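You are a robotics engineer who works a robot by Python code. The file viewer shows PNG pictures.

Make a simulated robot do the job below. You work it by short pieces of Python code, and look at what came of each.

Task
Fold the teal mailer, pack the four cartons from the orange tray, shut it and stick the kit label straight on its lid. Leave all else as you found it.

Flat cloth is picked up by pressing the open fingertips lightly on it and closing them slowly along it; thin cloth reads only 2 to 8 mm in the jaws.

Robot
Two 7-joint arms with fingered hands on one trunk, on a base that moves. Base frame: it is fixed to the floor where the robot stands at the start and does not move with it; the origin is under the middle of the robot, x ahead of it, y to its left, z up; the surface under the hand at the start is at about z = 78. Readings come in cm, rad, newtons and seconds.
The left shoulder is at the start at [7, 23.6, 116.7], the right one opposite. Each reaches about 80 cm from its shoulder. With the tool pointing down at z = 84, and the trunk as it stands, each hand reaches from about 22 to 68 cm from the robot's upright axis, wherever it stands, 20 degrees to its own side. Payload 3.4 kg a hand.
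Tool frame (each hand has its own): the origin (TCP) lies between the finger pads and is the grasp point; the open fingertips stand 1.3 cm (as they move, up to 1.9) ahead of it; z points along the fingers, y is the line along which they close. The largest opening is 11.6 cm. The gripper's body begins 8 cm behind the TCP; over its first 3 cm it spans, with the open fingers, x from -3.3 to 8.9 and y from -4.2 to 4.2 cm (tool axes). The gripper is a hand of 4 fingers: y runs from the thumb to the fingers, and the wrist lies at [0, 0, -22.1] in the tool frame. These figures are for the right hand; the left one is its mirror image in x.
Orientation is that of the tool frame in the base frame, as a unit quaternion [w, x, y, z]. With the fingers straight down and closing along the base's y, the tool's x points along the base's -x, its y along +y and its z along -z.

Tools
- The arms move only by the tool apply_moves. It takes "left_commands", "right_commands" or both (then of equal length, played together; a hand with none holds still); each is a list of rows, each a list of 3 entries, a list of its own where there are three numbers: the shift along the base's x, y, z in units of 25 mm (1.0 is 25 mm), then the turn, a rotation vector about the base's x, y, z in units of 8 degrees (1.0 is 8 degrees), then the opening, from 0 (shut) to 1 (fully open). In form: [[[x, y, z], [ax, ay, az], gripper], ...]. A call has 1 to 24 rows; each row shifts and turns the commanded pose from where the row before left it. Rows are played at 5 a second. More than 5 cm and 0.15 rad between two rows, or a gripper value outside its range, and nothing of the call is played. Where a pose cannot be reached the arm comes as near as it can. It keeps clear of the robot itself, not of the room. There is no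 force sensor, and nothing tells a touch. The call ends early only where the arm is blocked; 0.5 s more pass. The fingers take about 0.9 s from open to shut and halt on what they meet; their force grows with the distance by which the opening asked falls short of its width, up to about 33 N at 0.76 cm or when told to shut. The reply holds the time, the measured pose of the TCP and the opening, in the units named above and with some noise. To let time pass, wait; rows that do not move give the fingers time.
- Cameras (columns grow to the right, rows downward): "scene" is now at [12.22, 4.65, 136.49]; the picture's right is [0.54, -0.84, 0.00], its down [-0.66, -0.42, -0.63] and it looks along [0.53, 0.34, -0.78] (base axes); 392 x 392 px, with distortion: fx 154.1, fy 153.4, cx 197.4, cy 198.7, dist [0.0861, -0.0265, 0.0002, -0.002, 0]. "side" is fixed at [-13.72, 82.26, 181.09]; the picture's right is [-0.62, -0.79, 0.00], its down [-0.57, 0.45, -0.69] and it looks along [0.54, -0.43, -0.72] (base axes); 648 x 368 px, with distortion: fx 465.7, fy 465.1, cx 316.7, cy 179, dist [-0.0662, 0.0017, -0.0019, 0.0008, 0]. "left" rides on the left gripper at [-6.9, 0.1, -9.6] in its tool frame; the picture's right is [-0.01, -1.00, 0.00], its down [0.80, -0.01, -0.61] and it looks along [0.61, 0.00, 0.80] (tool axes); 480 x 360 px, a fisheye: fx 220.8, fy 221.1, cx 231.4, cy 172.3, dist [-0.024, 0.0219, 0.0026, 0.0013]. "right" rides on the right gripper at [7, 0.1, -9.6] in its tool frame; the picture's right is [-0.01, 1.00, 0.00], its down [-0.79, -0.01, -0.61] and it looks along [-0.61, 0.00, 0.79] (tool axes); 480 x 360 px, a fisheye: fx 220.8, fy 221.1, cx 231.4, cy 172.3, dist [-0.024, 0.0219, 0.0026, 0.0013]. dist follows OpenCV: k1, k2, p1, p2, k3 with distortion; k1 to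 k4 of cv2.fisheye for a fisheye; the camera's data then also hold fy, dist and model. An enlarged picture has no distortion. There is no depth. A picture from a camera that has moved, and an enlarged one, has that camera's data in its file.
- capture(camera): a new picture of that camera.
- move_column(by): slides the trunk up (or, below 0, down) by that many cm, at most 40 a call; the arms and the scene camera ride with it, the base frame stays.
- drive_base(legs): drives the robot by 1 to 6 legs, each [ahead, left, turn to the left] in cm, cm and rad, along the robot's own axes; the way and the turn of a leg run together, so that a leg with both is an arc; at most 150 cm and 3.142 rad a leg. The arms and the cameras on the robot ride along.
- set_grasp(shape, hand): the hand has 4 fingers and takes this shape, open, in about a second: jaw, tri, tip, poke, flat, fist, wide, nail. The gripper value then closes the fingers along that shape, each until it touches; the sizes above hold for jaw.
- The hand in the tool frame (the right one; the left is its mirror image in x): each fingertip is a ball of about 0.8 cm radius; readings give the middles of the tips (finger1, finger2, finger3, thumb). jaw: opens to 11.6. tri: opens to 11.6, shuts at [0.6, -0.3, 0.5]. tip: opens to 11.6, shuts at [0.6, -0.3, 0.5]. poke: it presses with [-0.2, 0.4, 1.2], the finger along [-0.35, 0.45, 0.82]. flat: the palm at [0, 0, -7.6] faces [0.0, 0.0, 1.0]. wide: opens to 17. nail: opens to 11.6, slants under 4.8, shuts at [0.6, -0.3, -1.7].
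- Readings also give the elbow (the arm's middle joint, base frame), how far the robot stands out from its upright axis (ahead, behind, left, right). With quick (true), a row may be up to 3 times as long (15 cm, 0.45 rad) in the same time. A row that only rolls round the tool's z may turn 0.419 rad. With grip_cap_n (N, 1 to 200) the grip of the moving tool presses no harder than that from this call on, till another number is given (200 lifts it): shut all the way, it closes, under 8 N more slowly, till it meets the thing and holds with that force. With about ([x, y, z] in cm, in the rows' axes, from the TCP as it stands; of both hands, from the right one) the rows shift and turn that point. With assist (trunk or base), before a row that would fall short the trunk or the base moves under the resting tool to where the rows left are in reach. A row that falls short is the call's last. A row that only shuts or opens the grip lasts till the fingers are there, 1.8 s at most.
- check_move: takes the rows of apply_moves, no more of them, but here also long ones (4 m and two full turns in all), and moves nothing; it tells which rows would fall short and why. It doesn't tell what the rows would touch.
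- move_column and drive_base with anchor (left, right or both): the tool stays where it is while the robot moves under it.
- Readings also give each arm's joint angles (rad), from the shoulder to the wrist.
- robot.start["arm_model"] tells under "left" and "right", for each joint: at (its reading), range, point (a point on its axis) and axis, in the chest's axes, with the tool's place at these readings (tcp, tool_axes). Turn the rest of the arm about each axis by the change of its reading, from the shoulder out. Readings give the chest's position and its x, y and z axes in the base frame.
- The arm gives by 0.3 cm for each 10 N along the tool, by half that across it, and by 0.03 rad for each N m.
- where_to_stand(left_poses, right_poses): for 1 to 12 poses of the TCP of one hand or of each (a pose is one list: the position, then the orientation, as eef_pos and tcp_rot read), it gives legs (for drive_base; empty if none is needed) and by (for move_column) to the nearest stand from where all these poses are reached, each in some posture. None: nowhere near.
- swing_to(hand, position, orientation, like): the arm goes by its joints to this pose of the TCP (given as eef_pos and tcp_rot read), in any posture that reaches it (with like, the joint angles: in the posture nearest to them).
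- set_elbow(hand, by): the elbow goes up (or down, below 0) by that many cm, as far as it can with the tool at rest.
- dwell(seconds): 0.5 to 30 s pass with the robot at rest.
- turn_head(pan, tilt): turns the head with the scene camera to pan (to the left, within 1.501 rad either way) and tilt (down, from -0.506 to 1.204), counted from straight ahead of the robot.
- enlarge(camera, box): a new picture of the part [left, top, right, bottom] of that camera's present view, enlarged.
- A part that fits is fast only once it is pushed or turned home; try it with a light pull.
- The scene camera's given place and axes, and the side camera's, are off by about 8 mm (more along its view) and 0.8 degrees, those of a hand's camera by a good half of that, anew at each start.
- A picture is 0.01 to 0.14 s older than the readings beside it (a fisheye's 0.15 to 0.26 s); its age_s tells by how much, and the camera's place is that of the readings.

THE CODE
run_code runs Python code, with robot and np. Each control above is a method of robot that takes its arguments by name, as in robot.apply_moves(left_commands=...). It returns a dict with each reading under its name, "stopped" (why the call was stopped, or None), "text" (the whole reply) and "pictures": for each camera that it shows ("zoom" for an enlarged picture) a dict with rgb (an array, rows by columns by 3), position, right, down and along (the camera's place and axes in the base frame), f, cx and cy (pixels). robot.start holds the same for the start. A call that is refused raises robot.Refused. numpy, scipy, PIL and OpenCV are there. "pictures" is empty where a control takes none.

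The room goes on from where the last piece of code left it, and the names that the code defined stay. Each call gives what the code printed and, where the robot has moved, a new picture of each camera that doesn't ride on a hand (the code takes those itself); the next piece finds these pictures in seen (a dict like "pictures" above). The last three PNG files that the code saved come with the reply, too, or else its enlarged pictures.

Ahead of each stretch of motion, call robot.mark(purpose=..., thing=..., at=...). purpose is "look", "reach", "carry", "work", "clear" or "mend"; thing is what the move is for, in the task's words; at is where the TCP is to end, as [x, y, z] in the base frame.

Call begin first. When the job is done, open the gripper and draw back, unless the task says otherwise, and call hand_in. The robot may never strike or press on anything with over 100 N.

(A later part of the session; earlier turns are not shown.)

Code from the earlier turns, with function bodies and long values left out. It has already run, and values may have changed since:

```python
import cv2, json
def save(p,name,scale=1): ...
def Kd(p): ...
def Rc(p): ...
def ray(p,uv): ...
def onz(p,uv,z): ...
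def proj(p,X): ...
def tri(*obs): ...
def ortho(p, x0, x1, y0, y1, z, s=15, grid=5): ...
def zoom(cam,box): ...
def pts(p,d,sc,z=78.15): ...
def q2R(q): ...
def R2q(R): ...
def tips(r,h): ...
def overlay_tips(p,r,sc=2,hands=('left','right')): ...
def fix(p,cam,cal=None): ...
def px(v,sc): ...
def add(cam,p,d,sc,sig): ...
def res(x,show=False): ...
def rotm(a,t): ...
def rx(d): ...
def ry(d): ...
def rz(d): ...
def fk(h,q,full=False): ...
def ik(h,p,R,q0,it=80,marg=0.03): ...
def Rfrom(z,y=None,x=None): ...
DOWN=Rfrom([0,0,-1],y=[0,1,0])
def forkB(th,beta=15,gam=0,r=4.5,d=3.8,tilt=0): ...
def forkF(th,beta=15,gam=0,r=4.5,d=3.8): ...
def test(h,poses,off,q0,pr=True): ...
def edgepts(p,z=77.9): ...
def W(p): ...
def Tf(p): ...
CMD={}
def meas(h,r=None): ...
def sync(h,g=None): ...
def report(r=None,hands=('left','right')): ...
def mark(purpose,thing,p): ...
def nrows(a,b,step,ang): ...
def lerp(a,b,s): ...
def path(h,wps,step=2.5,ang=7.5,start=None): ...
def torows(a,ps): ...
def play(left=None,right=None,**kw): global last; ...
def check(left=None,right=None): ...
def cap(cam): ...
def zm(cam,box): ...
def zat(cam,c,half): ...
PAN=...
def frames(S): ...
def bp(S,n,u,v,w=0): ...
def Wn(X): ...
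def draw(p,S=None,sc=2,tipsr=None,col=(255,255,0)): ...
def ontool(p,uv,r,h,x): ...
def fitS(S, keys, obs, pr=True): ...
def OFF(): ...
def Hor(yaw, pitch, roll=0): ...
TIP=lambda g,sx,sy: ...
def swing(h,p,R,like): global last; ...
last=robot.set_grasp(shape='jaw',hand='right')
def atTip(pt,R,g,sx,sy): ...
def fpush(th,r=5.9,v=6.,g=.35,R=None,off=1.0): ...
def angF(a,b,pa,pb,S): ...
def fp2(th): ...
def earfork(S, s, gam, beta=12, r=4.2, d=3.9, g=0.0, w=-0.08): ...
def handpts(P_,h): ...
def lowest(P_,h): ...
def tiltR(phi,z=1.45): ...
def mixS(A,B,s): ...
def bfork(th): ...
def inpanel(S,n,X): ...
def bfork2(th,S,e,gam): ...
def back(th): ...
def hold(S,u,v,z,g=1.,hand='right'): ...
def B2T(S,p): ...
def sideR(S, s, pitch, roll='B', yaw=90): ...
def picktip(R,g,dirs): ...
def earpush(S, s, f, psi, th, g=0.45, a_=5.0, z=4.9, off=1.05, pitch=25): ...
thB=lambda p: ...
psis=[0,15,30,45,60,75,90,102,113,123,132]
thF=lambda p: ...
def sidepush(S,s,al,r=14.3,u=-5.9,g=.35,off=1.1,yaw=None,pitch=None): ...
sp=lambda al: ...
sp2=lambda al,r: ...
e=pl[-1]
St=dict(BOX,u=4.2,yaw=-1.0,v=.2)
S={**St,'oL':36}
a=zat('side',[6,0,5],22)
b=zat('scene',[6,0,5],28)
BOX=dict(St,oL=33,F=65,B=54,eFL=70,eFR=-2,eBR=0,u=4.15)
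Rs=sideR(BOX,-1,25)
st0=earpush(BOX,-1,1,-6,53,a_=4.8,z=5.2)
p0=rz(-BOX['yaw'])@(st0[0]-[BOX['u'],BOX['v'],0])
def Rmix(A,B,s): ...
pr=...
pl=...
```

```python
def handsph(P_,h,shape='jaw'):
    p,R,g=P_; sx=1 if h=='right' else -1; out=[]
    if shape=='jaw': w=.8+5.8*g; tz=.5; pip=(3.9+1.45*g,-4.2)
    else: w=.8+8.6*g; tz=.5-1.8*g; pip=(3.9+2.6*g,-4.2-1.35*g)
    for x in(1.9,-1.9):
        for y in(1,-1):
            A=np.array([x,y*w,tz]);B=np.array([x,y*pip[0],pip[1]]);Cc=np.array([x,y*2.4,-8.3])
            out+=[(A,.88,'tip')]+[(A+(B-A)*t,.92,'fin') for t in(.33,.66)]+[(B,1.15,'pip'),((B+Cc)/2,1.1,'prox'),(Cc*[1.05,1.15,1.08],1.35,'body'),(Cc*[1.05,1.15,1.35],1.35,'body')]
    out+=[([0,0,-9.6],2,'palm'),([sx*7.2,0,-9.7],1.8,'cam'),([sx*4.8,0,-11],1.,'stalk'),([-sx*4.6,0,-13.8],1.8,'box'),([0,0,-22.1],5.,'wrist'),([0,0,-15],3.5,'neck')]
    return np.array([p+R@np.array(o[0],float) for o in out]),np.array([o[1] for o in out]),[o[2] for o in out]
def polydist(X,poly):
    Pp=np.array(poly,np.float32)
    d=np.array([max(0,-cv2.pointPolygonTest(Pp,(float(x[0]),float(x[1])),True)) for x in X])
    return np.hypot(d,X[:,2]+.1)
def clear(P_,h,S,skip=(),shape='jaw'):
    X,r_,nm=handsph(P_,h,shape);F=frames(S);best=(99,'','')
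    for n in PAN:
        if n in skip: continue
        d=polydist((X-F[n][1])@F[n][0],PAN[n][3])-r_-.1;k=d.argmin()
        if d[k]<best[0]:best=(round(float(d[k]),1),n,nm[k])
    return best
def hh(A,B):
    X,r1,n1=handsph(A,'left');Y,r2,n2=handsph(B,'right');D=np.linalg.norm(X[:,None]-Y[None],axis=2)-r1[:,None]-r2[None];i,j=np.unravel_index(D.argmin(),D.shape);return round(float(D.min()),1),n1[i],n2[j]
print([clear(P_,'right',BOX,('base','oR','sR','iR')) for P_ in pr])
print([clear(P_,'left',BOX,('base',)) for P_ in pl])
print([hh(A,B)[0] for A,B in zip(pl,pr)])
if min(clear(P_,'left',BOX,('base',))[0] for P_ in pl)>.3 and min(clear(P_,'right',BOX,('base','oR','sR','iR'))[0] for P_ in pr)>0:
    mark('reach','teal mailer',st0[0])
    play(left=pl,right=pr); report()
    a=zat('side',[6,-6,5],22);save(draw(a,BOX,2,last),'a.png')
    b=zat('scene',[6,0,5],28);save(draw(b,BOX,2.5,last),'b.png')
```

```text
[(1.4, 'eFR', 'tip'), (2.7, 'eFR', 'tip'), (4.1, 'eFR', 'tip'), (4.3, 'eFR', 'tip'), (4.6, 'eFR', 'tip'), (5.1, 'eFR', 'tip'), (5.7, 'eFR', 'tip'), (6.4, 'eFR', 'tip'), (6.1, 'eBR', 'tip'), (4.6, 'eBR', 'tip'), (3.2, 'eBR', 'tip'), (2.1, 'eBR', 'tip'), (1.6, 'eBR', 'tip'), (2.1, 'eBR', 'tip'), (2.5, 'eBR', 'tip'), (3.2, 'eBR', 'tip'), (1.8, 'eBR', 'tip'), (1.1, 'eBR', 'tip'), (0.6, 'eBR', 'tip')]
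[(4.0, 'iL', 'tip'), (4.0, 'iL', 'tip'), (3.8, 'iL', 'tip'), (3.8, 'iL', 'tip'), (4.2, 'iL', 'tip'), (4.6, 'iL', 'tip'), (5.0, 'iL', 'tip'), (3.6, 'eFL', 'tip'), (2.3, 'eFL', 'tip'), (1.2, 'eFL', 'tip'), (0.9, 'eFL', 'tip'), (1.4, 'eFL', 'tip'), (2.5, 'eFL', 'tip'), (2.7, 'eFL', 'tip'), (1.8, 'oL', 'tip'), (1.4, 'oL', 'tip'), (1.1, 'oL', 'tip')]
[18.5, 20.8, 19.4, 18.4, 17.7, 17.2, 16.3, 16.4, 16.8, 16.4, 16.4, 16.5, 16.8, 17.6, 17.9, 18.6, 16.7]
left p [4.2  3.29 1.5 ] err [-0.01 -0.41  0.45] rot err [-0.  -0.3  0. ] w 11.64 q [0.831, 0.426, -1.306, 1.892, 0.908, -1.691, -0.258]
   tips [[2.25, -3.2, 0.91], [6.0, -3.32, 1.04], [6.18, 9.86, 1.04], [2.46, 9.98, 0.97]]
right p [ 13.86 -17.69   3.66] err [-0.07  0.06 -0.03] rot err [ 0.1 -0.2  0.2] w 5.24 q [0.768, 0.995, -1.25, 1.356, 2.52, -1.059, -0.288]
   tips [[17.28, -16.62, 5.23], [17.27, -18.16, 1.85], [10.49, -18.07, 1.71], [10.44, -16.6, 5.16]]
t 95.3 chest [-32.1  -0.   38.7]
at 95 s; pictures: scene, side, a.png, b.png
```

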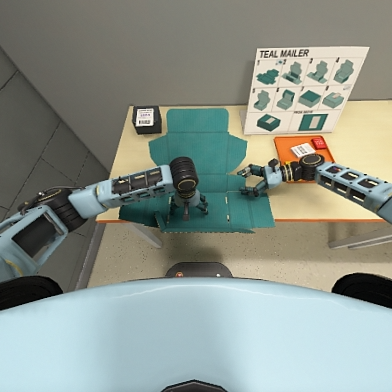

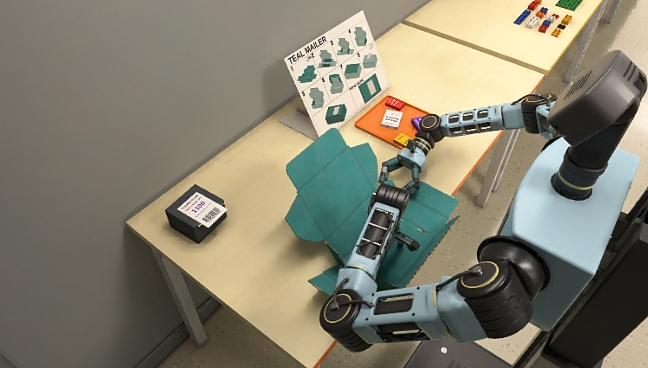

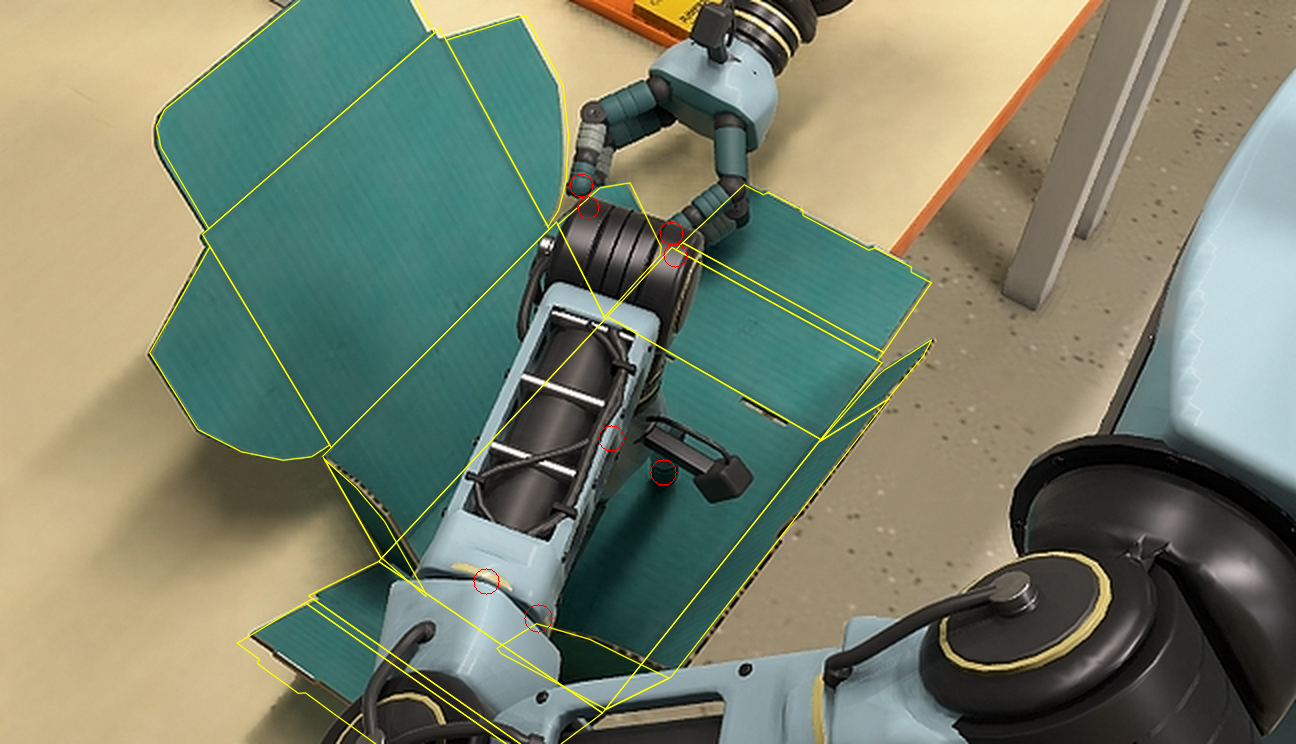

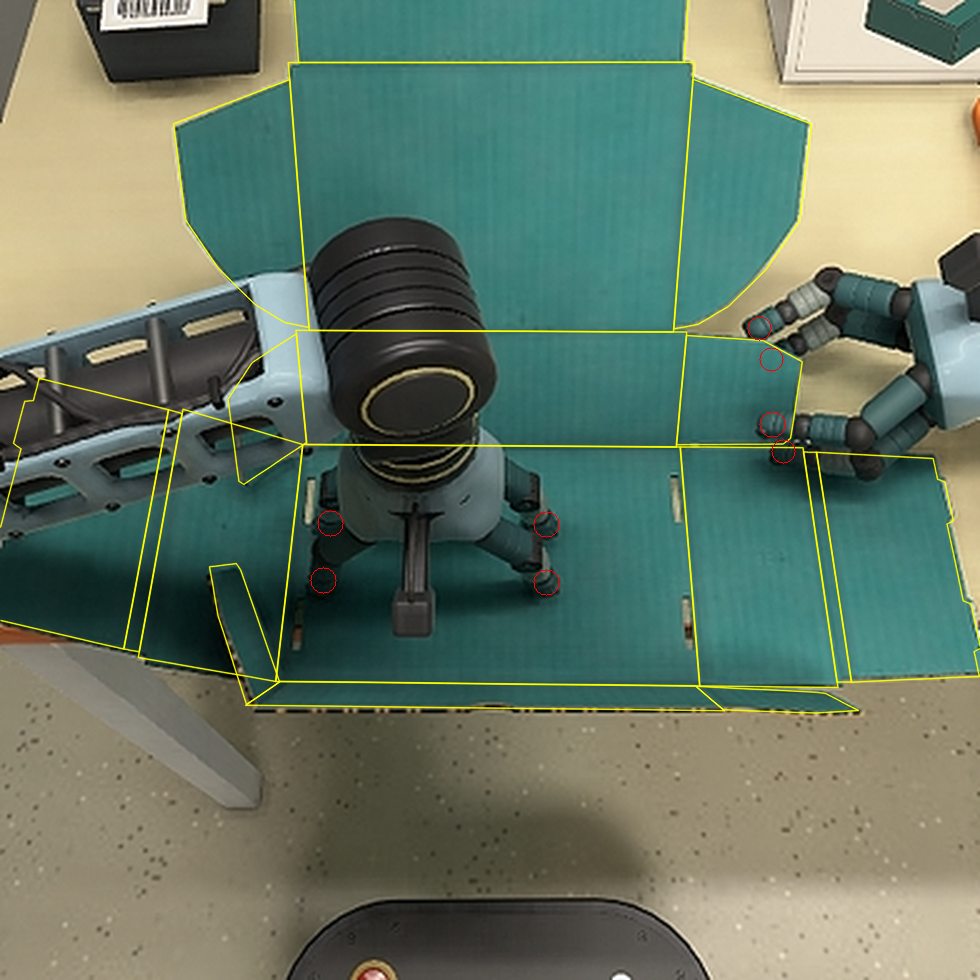

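```python
thB=lambda p:np.interp(p,[0,45,90,132],[74,76,62,52])
pr=path('right',[earpush(BOX,-1,1,0,74,z=5.05)],step=1.3)+[earpush(BOX,-1,1,p,thB(p),z=5.05) for p in psis[1:]]
mark('work','teal mailer',pr[-1][0])
play(right=pr)
b=zat('scene',[6,-6,5],20);save(draw(b,{**BOX,'eBR':132,'B':52},2.5,last),'a.png')
thF=lambda p:np.interp(p,[0,45,90,132],[80,82,70,64])
st0=earpush(BOX,-1,-1,-9,63,g=.3,a_=4.8,z=5.2)
p0=rz(-BOX['yaw'])@(st0[0]-[BOX['u'],BOX['v'],0]);print(p0)
pr=path('right',[(B2T(BOX,[1.2,-15,3.6]),Rs,.45),(B2T(BOX,[-1.5,-22,3.9]),Rs,.35),(B2T(BOX,[p0[0]+1,-22.7,3.9]),Rs,.3),(B2T(BOX,[p0[0]-.2,-21.2,3.8]),Rs,.3),st0],step=2.4)
print([clear(P_,'right',{**BOX,'eBR':70},('base','oR','sR','iR','eBR')) for P_ in pr])
pr+=path('right',[earpush(BOX,-1,-1,0,80,g=.3,z=5.05)],start=pr[-1],step=1.3)+[earpush(BOX,-1,-1,p,thF(p),g=.3,z=5.05) for p in psis[1:]]
mark('work','teal mailer',pr[-1][0])
play(right=pr); report()
b=zat('scene',[6,-6,5],20);save(draw(b,{**BOX,'eBR':70,'eFR':132},2.5,last),'b.png')
```

```text
[ -9.81429964 -17.68277644   3.68932434]
[(2.2, 'B', 'tip'), (4.0, 'B', 'tip'), (4.4, 'eFR', 'fin'), (4.1, 'eFR', 'fin'), (4.0, 'eFR', 'tip'), (4.4, 'eFR', 'tip'), (3.4, 'eFR', 'tip'), (2.3, 'eFR', 'tip'), (1.4, 'eFR', 'tip'), (1.6, 'eFR', 'tip'), (1.2, 'eFR', 'tip'), (0.6, 'eFR', 'tip'), (0.4, 'eFR', 'tip')]
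left p [4.21 3.29 1.52] err [-0.   -0.41  0.47] rot err [-0.  -0.2 -0.2] w 11.57 q [0.829, 0.424, -1.307, 1.887, 0.908, -1.689, -0.262]
   tips [[2.15, -3.23, 0.98], [5.98, -3.33, 1.05], [6.25, 9.82, 0.94], [2.41, 9.85, 0.97]]
right p [  1.23 -10.24   3.74] err [-0.03  0.05  0.2 ] rot err [ 0.1 -0.1  0.1] w 3.5 q [0.55, 1.21, -1.297, 1.944, 2.447, -0.635, -0.253]
   tips [[3.75, -9.12, 5.31], [3.69, -10.75, 1.81], [-1.3, -10.64, 1.83], [-1.38, -8.94, 5.28]]
t 104.8 chest [-32.2  -0.1  38.8]
at 105 s; pictures: scene, side, a.png, b.png
```

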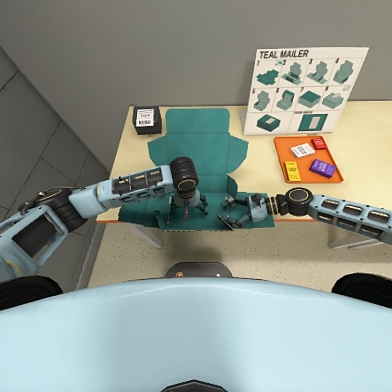

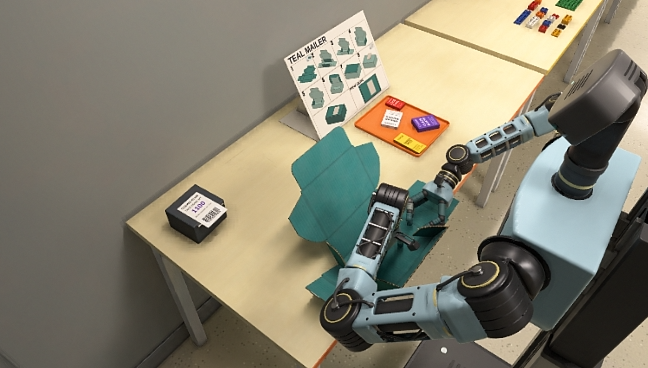

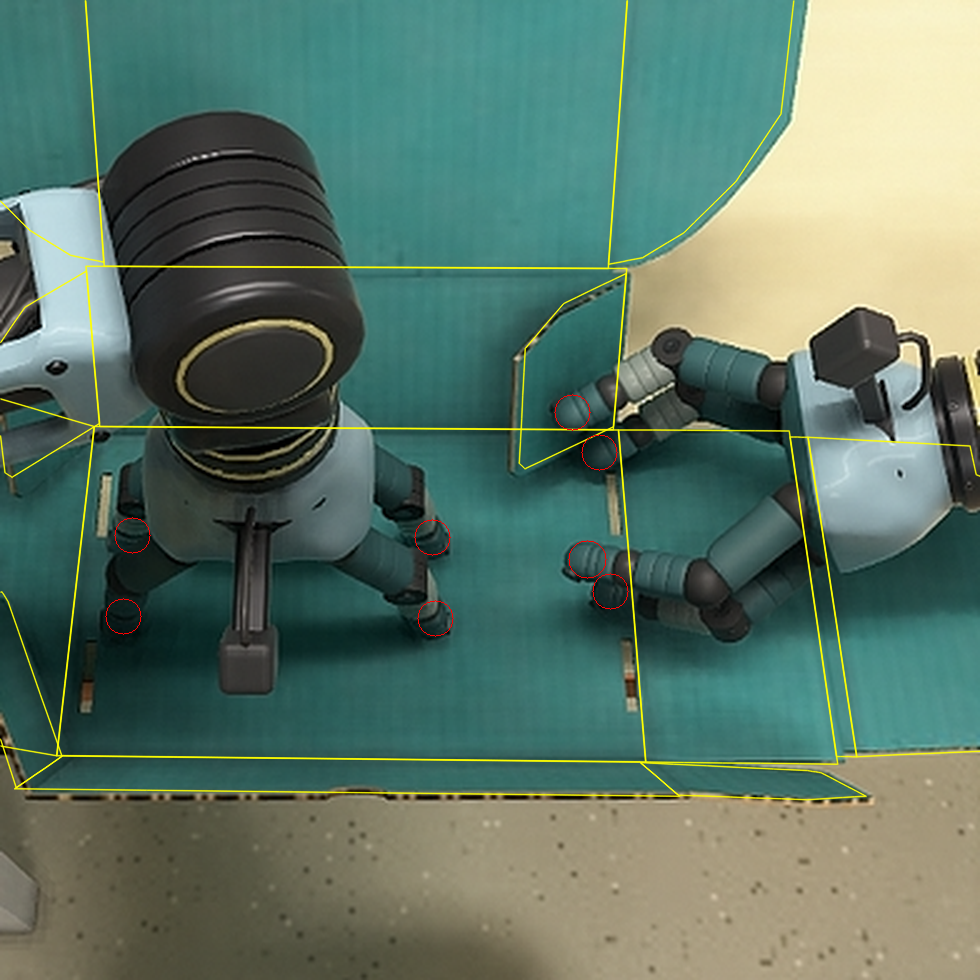

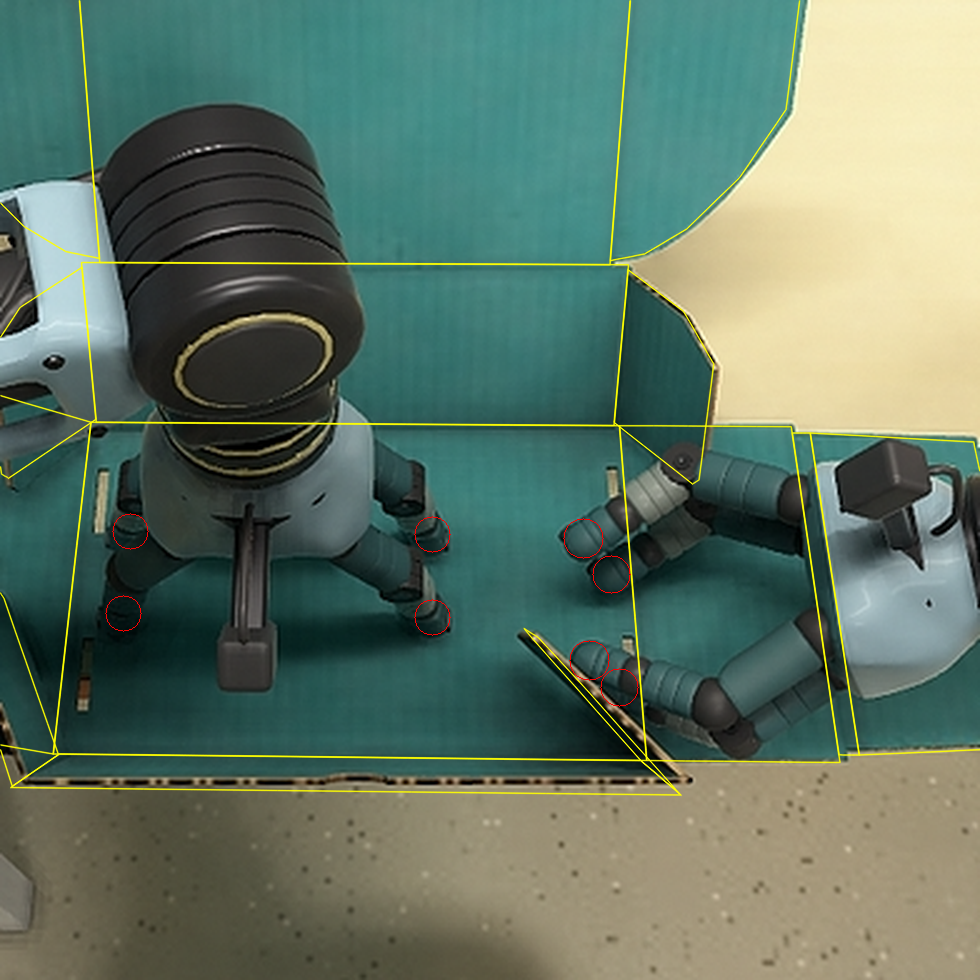

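```python
BOX.update(eBR=69,eFR=69,oL=37,F=66)
CMD['right'][0]=meas('right')[0]
P0=sidepush(BOX,-1,-2.5,u=-5.8);print(P0[0].round(1),P0[1].round(2))
pr=path('right',[(B2T(BOX,[-2.8,-17,4.5]),Rs,.3),(B2T(BOX,[-4.5,-22.5,7.]),Rmix(Rs,P0[1],.2),.3),(P0[0]+[-3.7,-1.5,5.5],Rmix(Rs,P0[1],.75),.35),(P0[0]+[-3.7,-1.2,0],P0[1],.35),P0],step=2.6,ang=8)
print([clear(P_,'right',BOX,('base','eFR')) for P_ in pr])
spR=lambda al,r=14.3:sidepush(BOX,-1,al,r=r,u=np.interp(al,[5,45],[-5.8,-3.5]),yaw=np.interp(al,[0,70],[55,88]),pitch=0)
check(right=pr+[spR(al) for al in np.linspace(3,91,13)])
mark('reach','teal mailer',P0[0])
play(right=pr); report(hands=['right'])
b=zat('scene',[4,-14,3],20);save(draw(b,BOX,2.5,last),'b.png')
Rc_=cap('right');save(draw(Rc_,BOX,2,last),'c.png')
```

```text
[ -3.9 -25.3   1.4] [[-0.81  0.    0.59]
 [ 0.59  0.    0.81]
 [ 0.    1.    0.  ]]
[(0.9, 'oR', 'tip'), (1.2, 'oR', 'tip'), (1.4, 'oR', 'tip'), (2.0, 'oR', 'tip'), (2.6, 'sR', 'tip'), (3.3, 'iR', 'tip'), (3.0, 'iR', 'tip'), (2.8, 'iR', 'tip'), (2.8, 'iR', 'tip'), (2.9, 'iR', 'tip'), (3.1, 'iR', 'tip'), (3.5, 'iR', 'tip'), (3.9, 'iR', 'tip'), (2.6, 'iR', 'tip'), (1.8, 'iR', 'tip'), (1.9, 'iR', 'tip'), (0.7, 'iR', 'tip'), (0.6, 'iR', 'tip')]
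every row is in reach
right fingertips at the last pose, as now bent (base frame): [[28.1, 9.0, 97.6], [31.8, 9.7, 97.6], [31.8, 9.7, 92.6], [28.1, 9.1, 92.5]]
right p [ -3.94 -25.34   1.11] err [-0.   -0.02 -0.25] rot err [0.  0.1 0.2] w 4.09 q [-0.668, 0.178, 0.466, 1.662, 2.089, -1.443, -2.005]
   tips [[-5.34, -23.87, 3.93], [-2.16, -26.09, 3.88], [-2.14, -26.1, -1.68], [-5.13, -23.99, -1.72]]
t 110.1 chest [-32.3  -0.1  38.9]
at 110 s; pictures: scene, side, b.png, c.png
```

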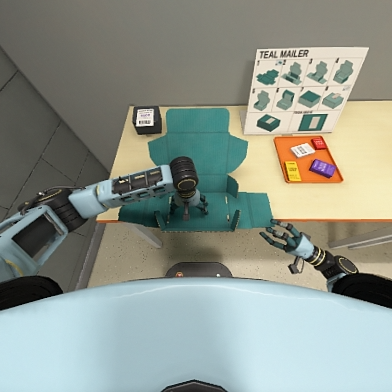

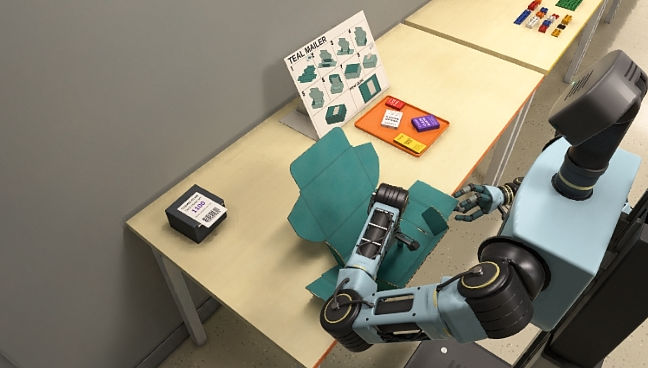

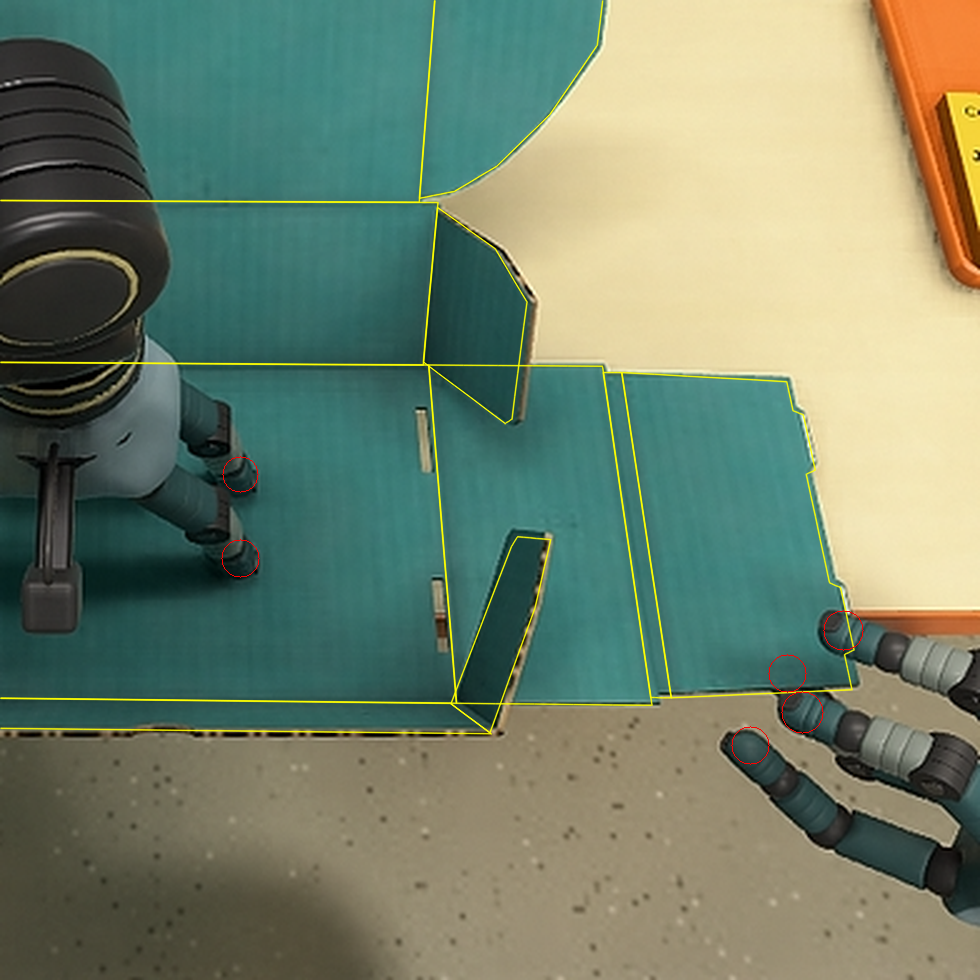

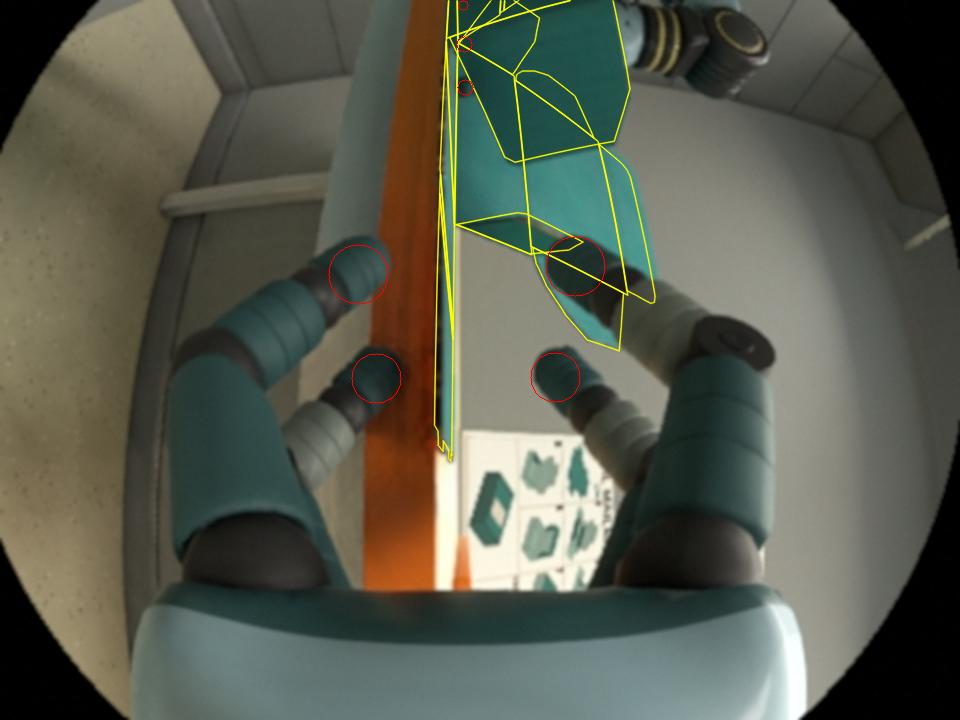

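```python
CMD['right'][0]=meas('right')[0]
pr=[spR(al) for al in np.linspace(3,92,13)]
mark('work','teal mailer',pr[-1][0])
play(right=pr); report(hands=['right'])
S={**BOX,'oR':90,'eBR':90,'eFR':90}
b=zat('scene',[6,-8,5],20);save(draw(b,S,2.5,last),'a.png')
spR2=lambda al,r=13.8,u=1.9:sidepush(BOX,-1,al,r=r,u=u,yaw=90,pitch=0)
pr=[spR2(al,r,u) for al,r,u in [(84,14.2,-3),(75,14.1,-2),(66,14,-1),(57,13.9,0),(49,13.8,1),(42,13.8,1.9)]]
play(right=pr); report()
BOX.update(oR=42)
a=zat('side',[6,0,5],22);save(draw(a,BOX,2,last),'c.png')
b=zat('scene',[6,0,5],28);save(draw(b,BOX,2.5,last),'b.png')
```

```text
right p [ -1.57 -12.92  17.48] err [-0.08 -0.08  0.07] rot err [-0.3  0.  -0.3] w 3.97 q [-0.452, 0.48, 0.194, 2.136, 2.065, -1.414, -1.433]
   tips [[-3.55, -12.41, 20.3], [0.33, -12.57, 20.25], [0.3, -12.74, 14.85], [-3.4, -12.33, 14.76]]
t 113.2 chest [-32.2  -0.1  38.9]
left p [4.33 3.52 1.55] err [ 0.12 -0.18  0.5 ] rot err [ 0.1 -0.5  0.4] w 11.47 q [0.829, 0.424, -1.306, 1.885, 0.904, -1.688, -0.255]
   tips [[2.41, -2.95, 1.03], [6.17, -3.09, 1.21], [6.34, 10.21, 1.06], [2.58, 10.21, 1.12]]
right p [  3.59 -23.42  11.48] err [-0.15 -0.03 -0.02] rot err [ 0.1 -0.   0. ] w 4.25 q [-0.168, 0.586, 0.18, 1.559, 2.164, -1.709, -1.651]
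   tips [[1.59, -23.01, 14.3], [5.47, -23.01, 14.25], [5.44, -22.89, 8.57], [1.78, -22.8, 8.41]]
t 115.1 chest [-32.1  -0.1  38.9]
at 115 s; pictures: scene, side, a.png, c.png, b.png
```

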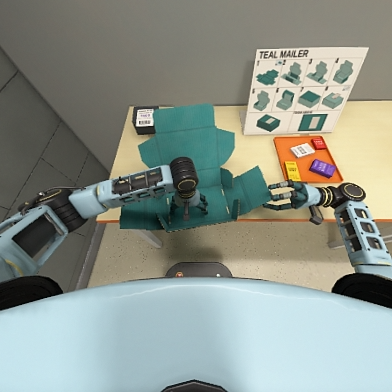

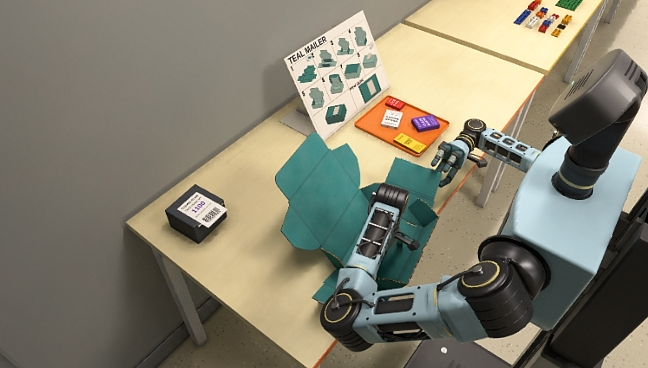

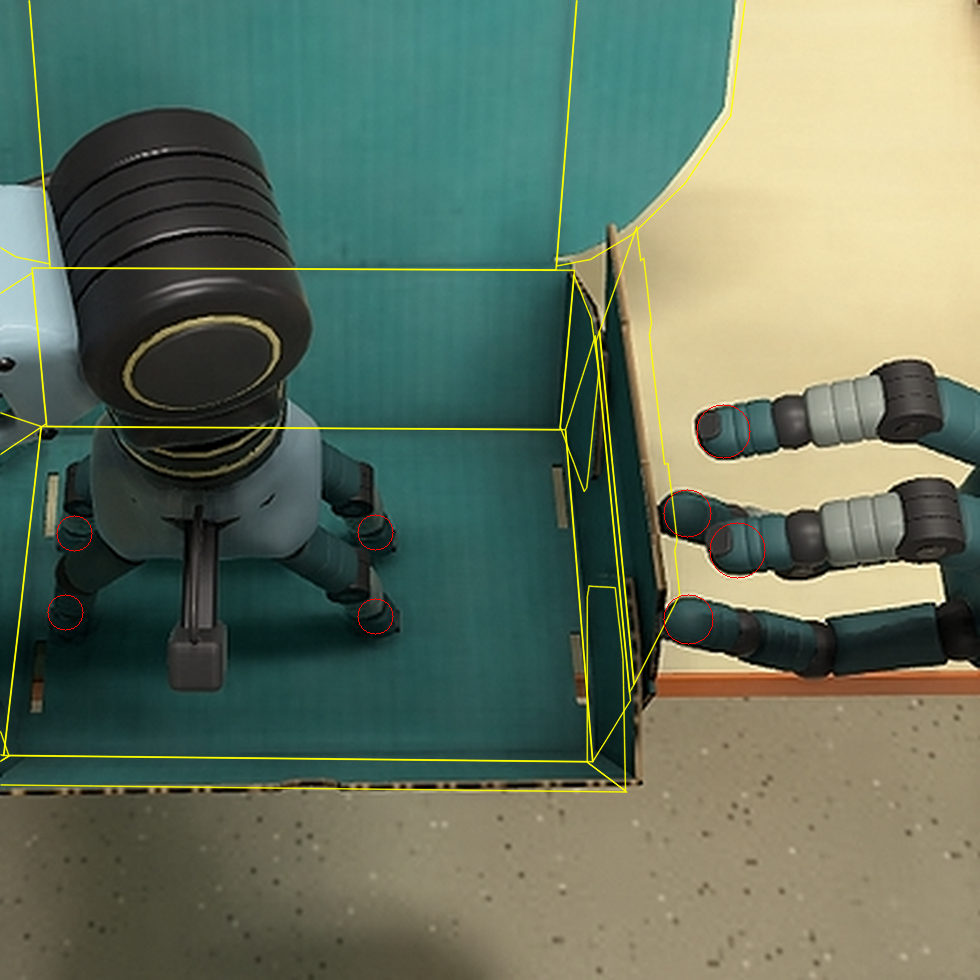

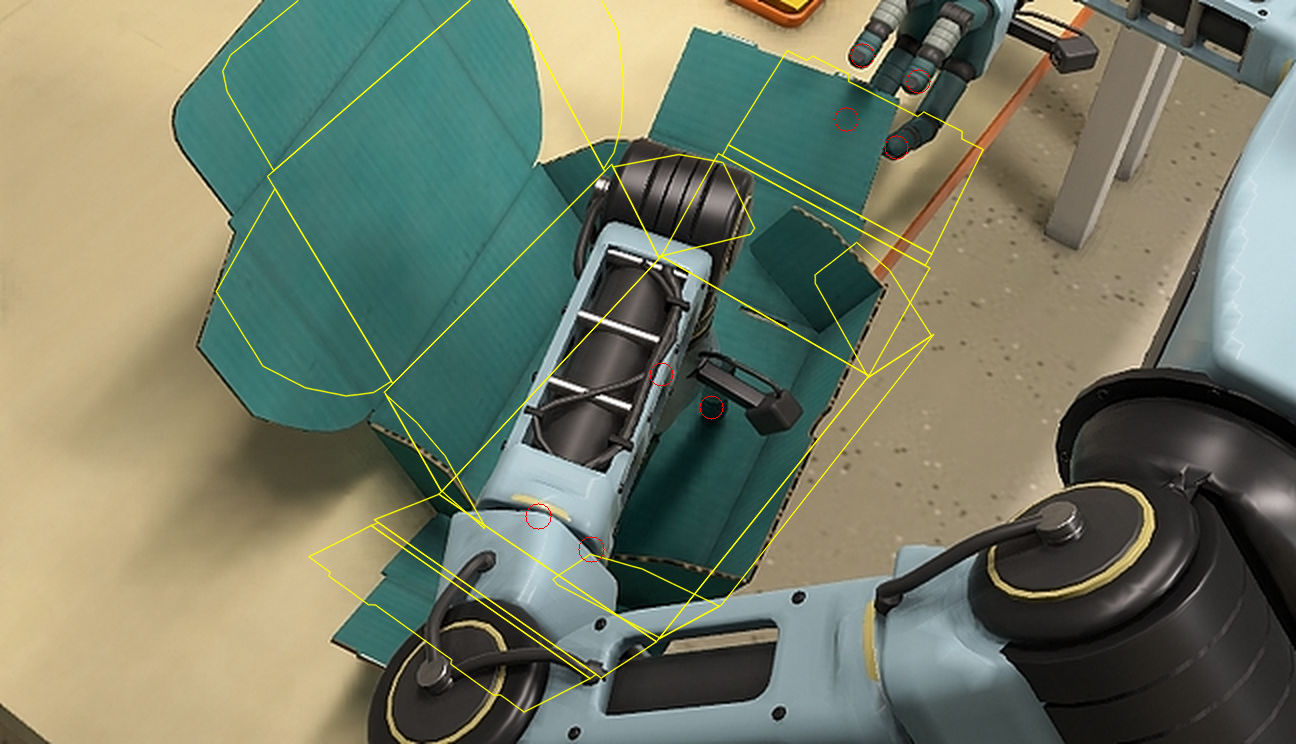

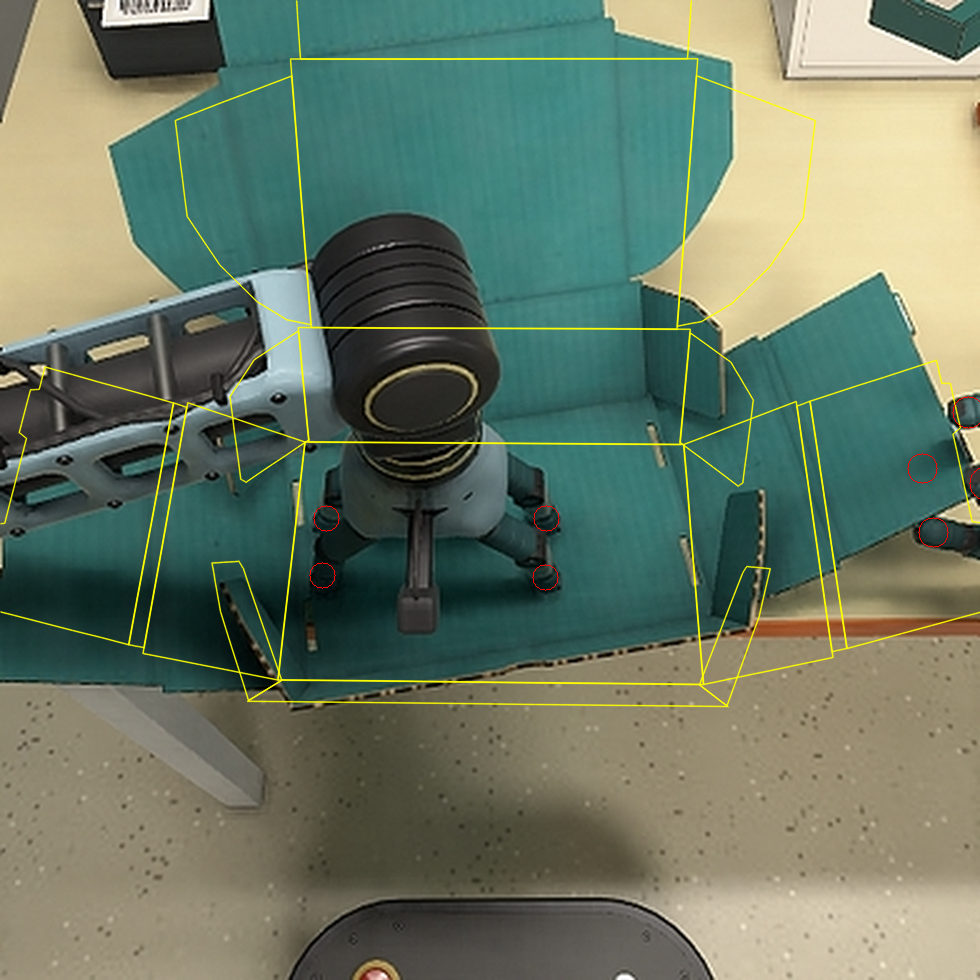

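```python
BOX=fitS({**BOX,'yaw':9,'u':6},['u','v','yaw','B','lid','F','oR','oL','eFR','eBR'],[(b,2.5,'wL',(27.25,17.78),(109,147)),(b,2.5,'wR',(27.25,-17.78),(732,61)),(b,2.5,'lid',(15.6,-11.05),(632,278)),(b,2.5,'iR',(7.07,-28),(881,272)),(b,2.5,'oR',(7.8,-19.9),(758,337)),
 (b,2.5,'F',(-15.42,-11.85),(752,628)),(b,2.5,'F',(-15.42,11.85),(291,709)),(b,2.5,'base',(5.7,-11.47),(651,424)),(b,2.5,'base',(-2.43,-11.47),(684,537)),(b,2.5,'base',(-5.67,11.45),(313,651)),(b,2.5,'base',(2.46,11.45),(300,524)),(b,2.5,'eFR',(-13.57,-19.05),(763,490)),(b,2.5,'eBR',(13.57,-19.05),(721,332)),
 (a,2,'wL',(27.25,17.78),(197,345)),(a,2,'lid',(15.6,-11.05),(538,164)),(a,2,'lid',(15.6,11.05),(374,412)),(a,2,'iR',(7.07,-28),(694,28)),(a,2,'iL',(7.07,28),(332,641)),(a,2,'F',(-15.42,-11.85),(883,285)),(a,2,'F',(-15.42,11.85),(750,580)),(a,2,'eFR',(-13.57,-19.05),(796,207))])
save(draw(a,BOX,2,last),'a.png');save(draw(b,BOX,2.5,last),'b.png')
print(inpanel(BOX,'iR',Tf(tips(last,'right'))), inpanel(BOX,'base',Tf(tips(last,'left'))))
```

```text
{'u': 5.75, 'v': 0.23, 'yaw': 9.73, 'B': 52.69, 'lid': -2.14, 'F': 66.24, 'oR': 42.1, 'oL': 28.34, 'eFR': 71.39, 'eBR': 68.32} res 2.4
[[ -8.02 -29.01   3.65]
 [ -4.2  -29.47   3.17]
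 [ -4.22 -25.57  -0.96]
 [ -7.81 -24.94  -0.6 ]] [[-3.83 -2.57  0.78]
 [-0.15 -3.34  0.96]
 [ 2.27  9.73  0.81]
 [-1.44 10.37  0.87]]
at 115 s; pictures: a.png, b.png
```

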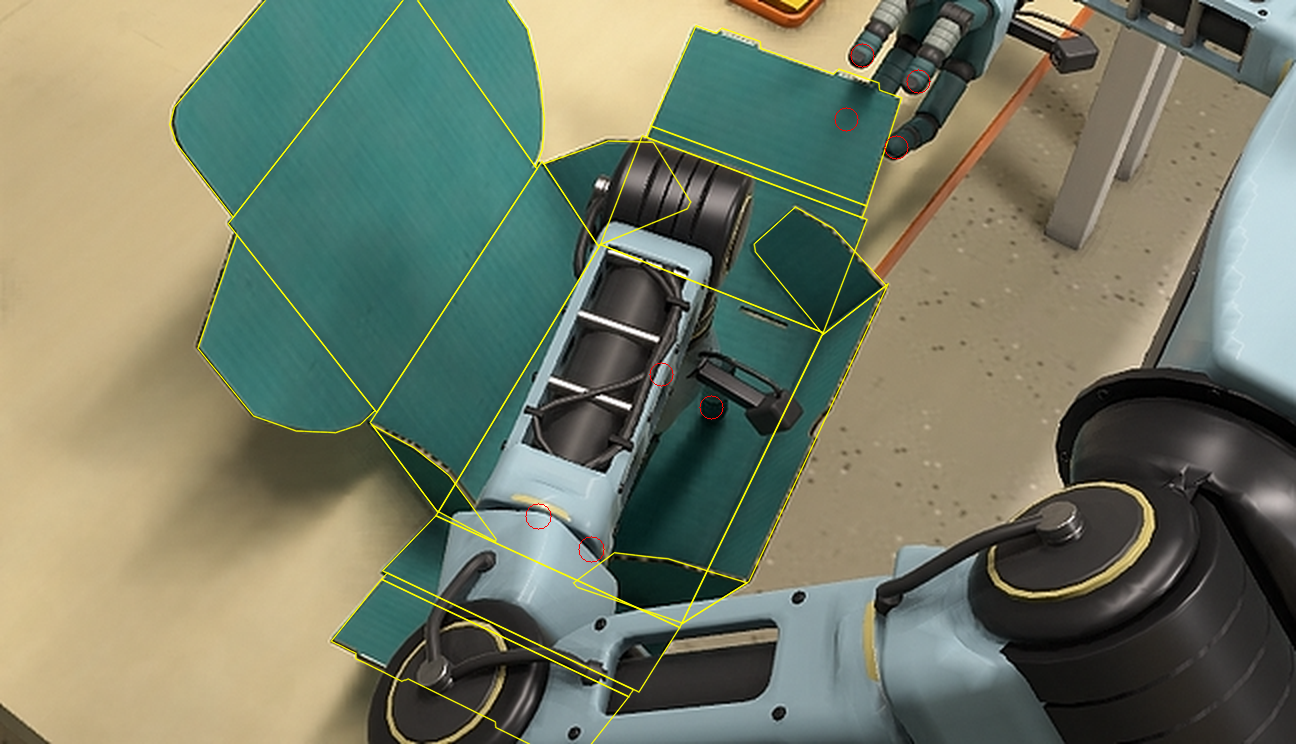

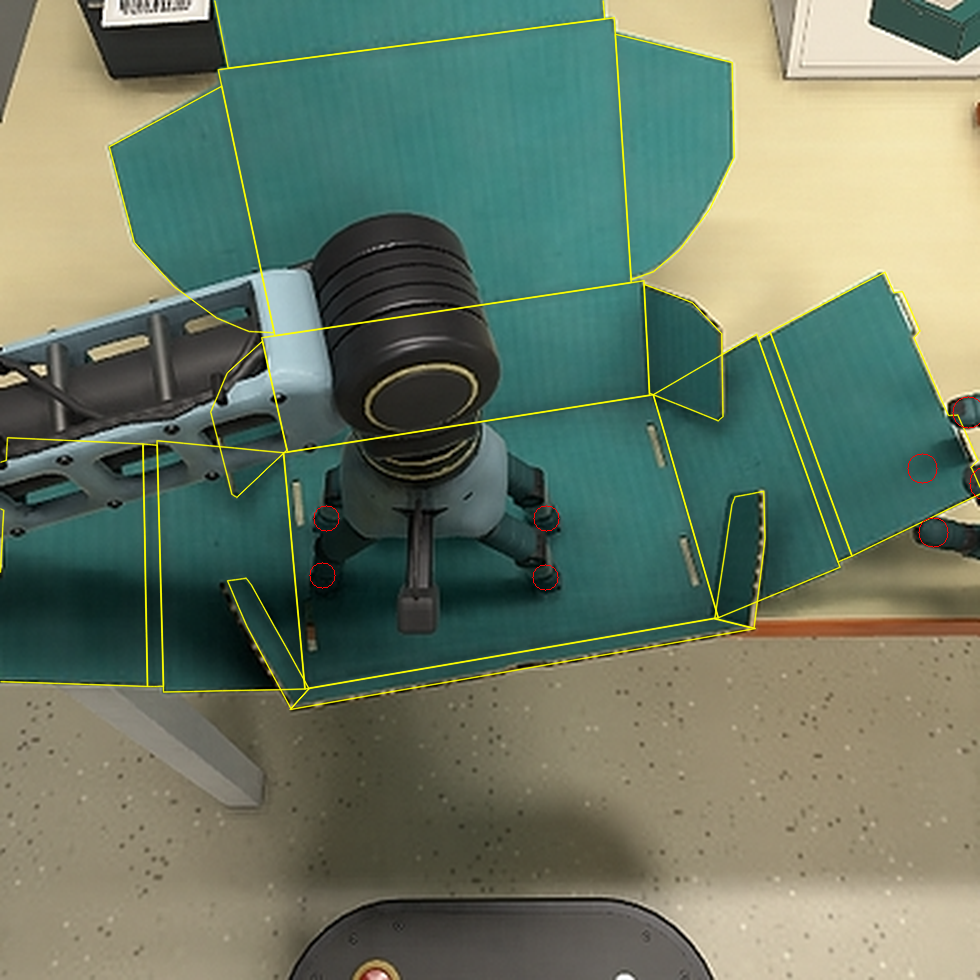

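```python
BOX.update(eFL=68,eBL=69)
CMD['left'][0]=meas('left')[0]+[0,0,-.47];CMD['right'][0]=meas('right')[0]
RB=sideR(BOX,1,9)
def bar(uc,vt,zt,g,tz=None,S=None):
    # lower fingertips' middle at box (uc,vt,zt); wide shape
    S=S or BOX; tz=.5-1.8*g if tz is None else tz
    return [B2T(S,[uc,vt,zt])-RB@np.array([1.9,0,tz]),RB,g]
print(RB.round(2))
hov=bar(.9,13.5,13,1.)
RL=CMD['left'][1]
pl=path('left',[(CMD['left'][0]+[0,.5,6],RL,1.),(B2T(BOX,[-.5,9,13]),Rmix(RL,RB,.2),1.),(B2T(BOX,[0,13,16]),Rmix(RL,RB,.7),1.),hov],step=2.8,ang=8)
spR2=lambda al,r=13.8,u=1.9:sidepush(BOX,-1,al,r=r,u=u,yaw=90,pitch=0)
pr=path('right',[spR2(35,13.8,-4.2),spR2(31,13.8,-2.5),spR2(31,13.8,1.9)],step=1.5)
print([clear(P_,'left',BOX,('base',)) for P_ in pl]);print(clear(hov,'left',BOX,shape='wide'),clear(bar(.9,12.3,8.85,1.),'left',BOX,('eFL','eBL'),shape='wide'),clear(bar(0,11,8,.42),'left',{**BOX,'B':90,'F':90},('eFL','eBL'),shape='wide'))
check(left=pl+[bar(.9,12.3,8.85,1.),bar(0,11,8,.42)])
```

```text
[[-0.03  0.99  0.17]
 [ 0.15  0.17 -0.97]
 [-0.99  0.   -0.16]]
[(2.0, 'oL', 'tip'), (3.1, 'eFL', 'tip'), (3.2, 'eFL', 'tip'), (2.3, 'eFL', 'tip'), (1.5, 'eFL', 'tip'), (1.5, 'eFL', 'tip'), (2.5, 'eFL', 'tip'), (2.7, 'eFL', 'tip'), (3.0, 'eFL', 'tip'), (2.9, 'eFL', 'tip'), (2.6, 'eFL', 'tip'), (2.6, 'eFL', 'tip'), (2.7, 'eFL', 'tip'), (3.1, 'eFL', 'tip'), (3.5, 'eFL', 'tip'), (3.1, 'eFL', 'tip'), (3.0, 'eFL', 'tip'), (3.0, 'eFL', 'tip'), (3.3, 'eFL', 'tip'), (2.7, 'iL', 'box')]
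(2.7, 'iL', 'box') (-1.0, 'iL', 'box') (-1.5, 'iL', 'box')
every row is in reach
left fingertips at the last pose, as now bent (base frame): [[35.7, 35.2, 89.6], [35.5, 35.8, 85.8], [23.4, 30.4, 85.8], [23.6, 30.0, 89.4]]
at 115 s; pictures: scene, side
```

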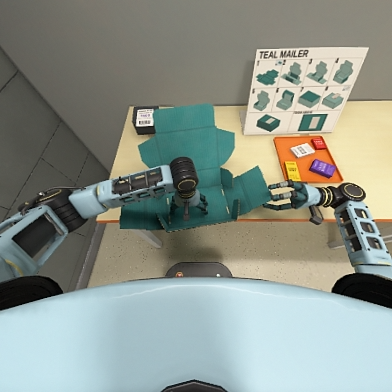

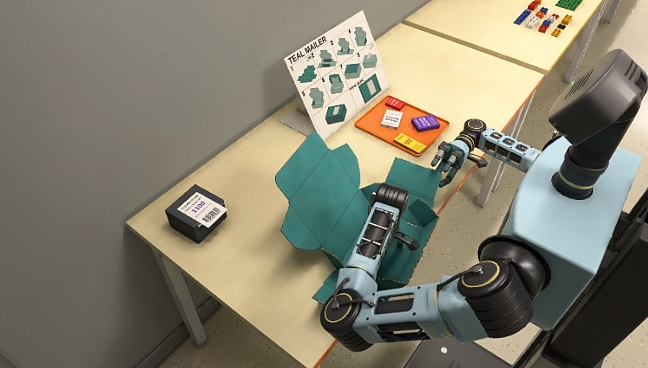

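```python
RB=sideR(BOX,1,14); hov=bar(.9,13.,12,1.)
pl=path('left',[(CMD['left'][0]+[0,.5,6],RL,1.),(B2T(BOX,[-.5,9,13]),Rmix(RL,RB,.2),1.),(B2T(BOX,[0,12,15.3]),Rmix(RL,RB,.7),1.),hov],step=2.8,ang=8)
print(min(clear(P_,'left',BOX,('base',)) for P_ in pl))
mark('reach','teal mailer',bar(.9,12.3,8.9,1.)[0])
play(left=[CMD['left']]*3+pl,right=pr)
last=robot.set_grasp(shape='wide',hand='left'); report(); print(last['left_fingertips'])
BOX.update(oR=38)
a=zat('side',[4,10,7],16);save(draw(a,BOX,2,last),'a.png')
b=zat('scene',[6,0,5],28);save(draw(b,BOX,2.5,last),'b.png')
Lc=cap('left');save(draw(Lc,BOX,2,last),'c.png')
```

```text
(1.4, 'eFL', 'tip')
left p [ 4.36 11.66 13.47] err [-0.37  0.16 -0.06] rot err [ 0.1  0.3 -0.3] w 16.71 q [-0.178, 1.121, -0.314, 2.091, 2.318, -0.78, 0.009]
   tips [[13.14, 13.72, 15.55], [13.29, 14.85, 11.94], [-5.23, 11.8, 11.99], [-5.0, 10.89, 15.54]]
right p [ 10.1  -24.32   9.24] err [ 0.13  0.09 -0.  ] rot err [-0.1 -0.1 -0.3] w 3.95 q [0.368, 0.616, -0.209, 0.963, 2.149, -1.923, -1.827]
   tips [[8.06, -24.27, 12.06], [11.88, -23.57, 12.01], [11.83, -23.48, 6.33], [8.32, -24.14, 6.34]]
t 121.8 chest [-32.    0.   38.9]
[[-1.91, 8.99, -1.11], [1.85, 9.34, -1.28], [1.9, -9.43, -1.28], [-1.77, -9.37, -1.25]]
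at 122 s; pictures: scene, side, a.png, b.png, c.png
```

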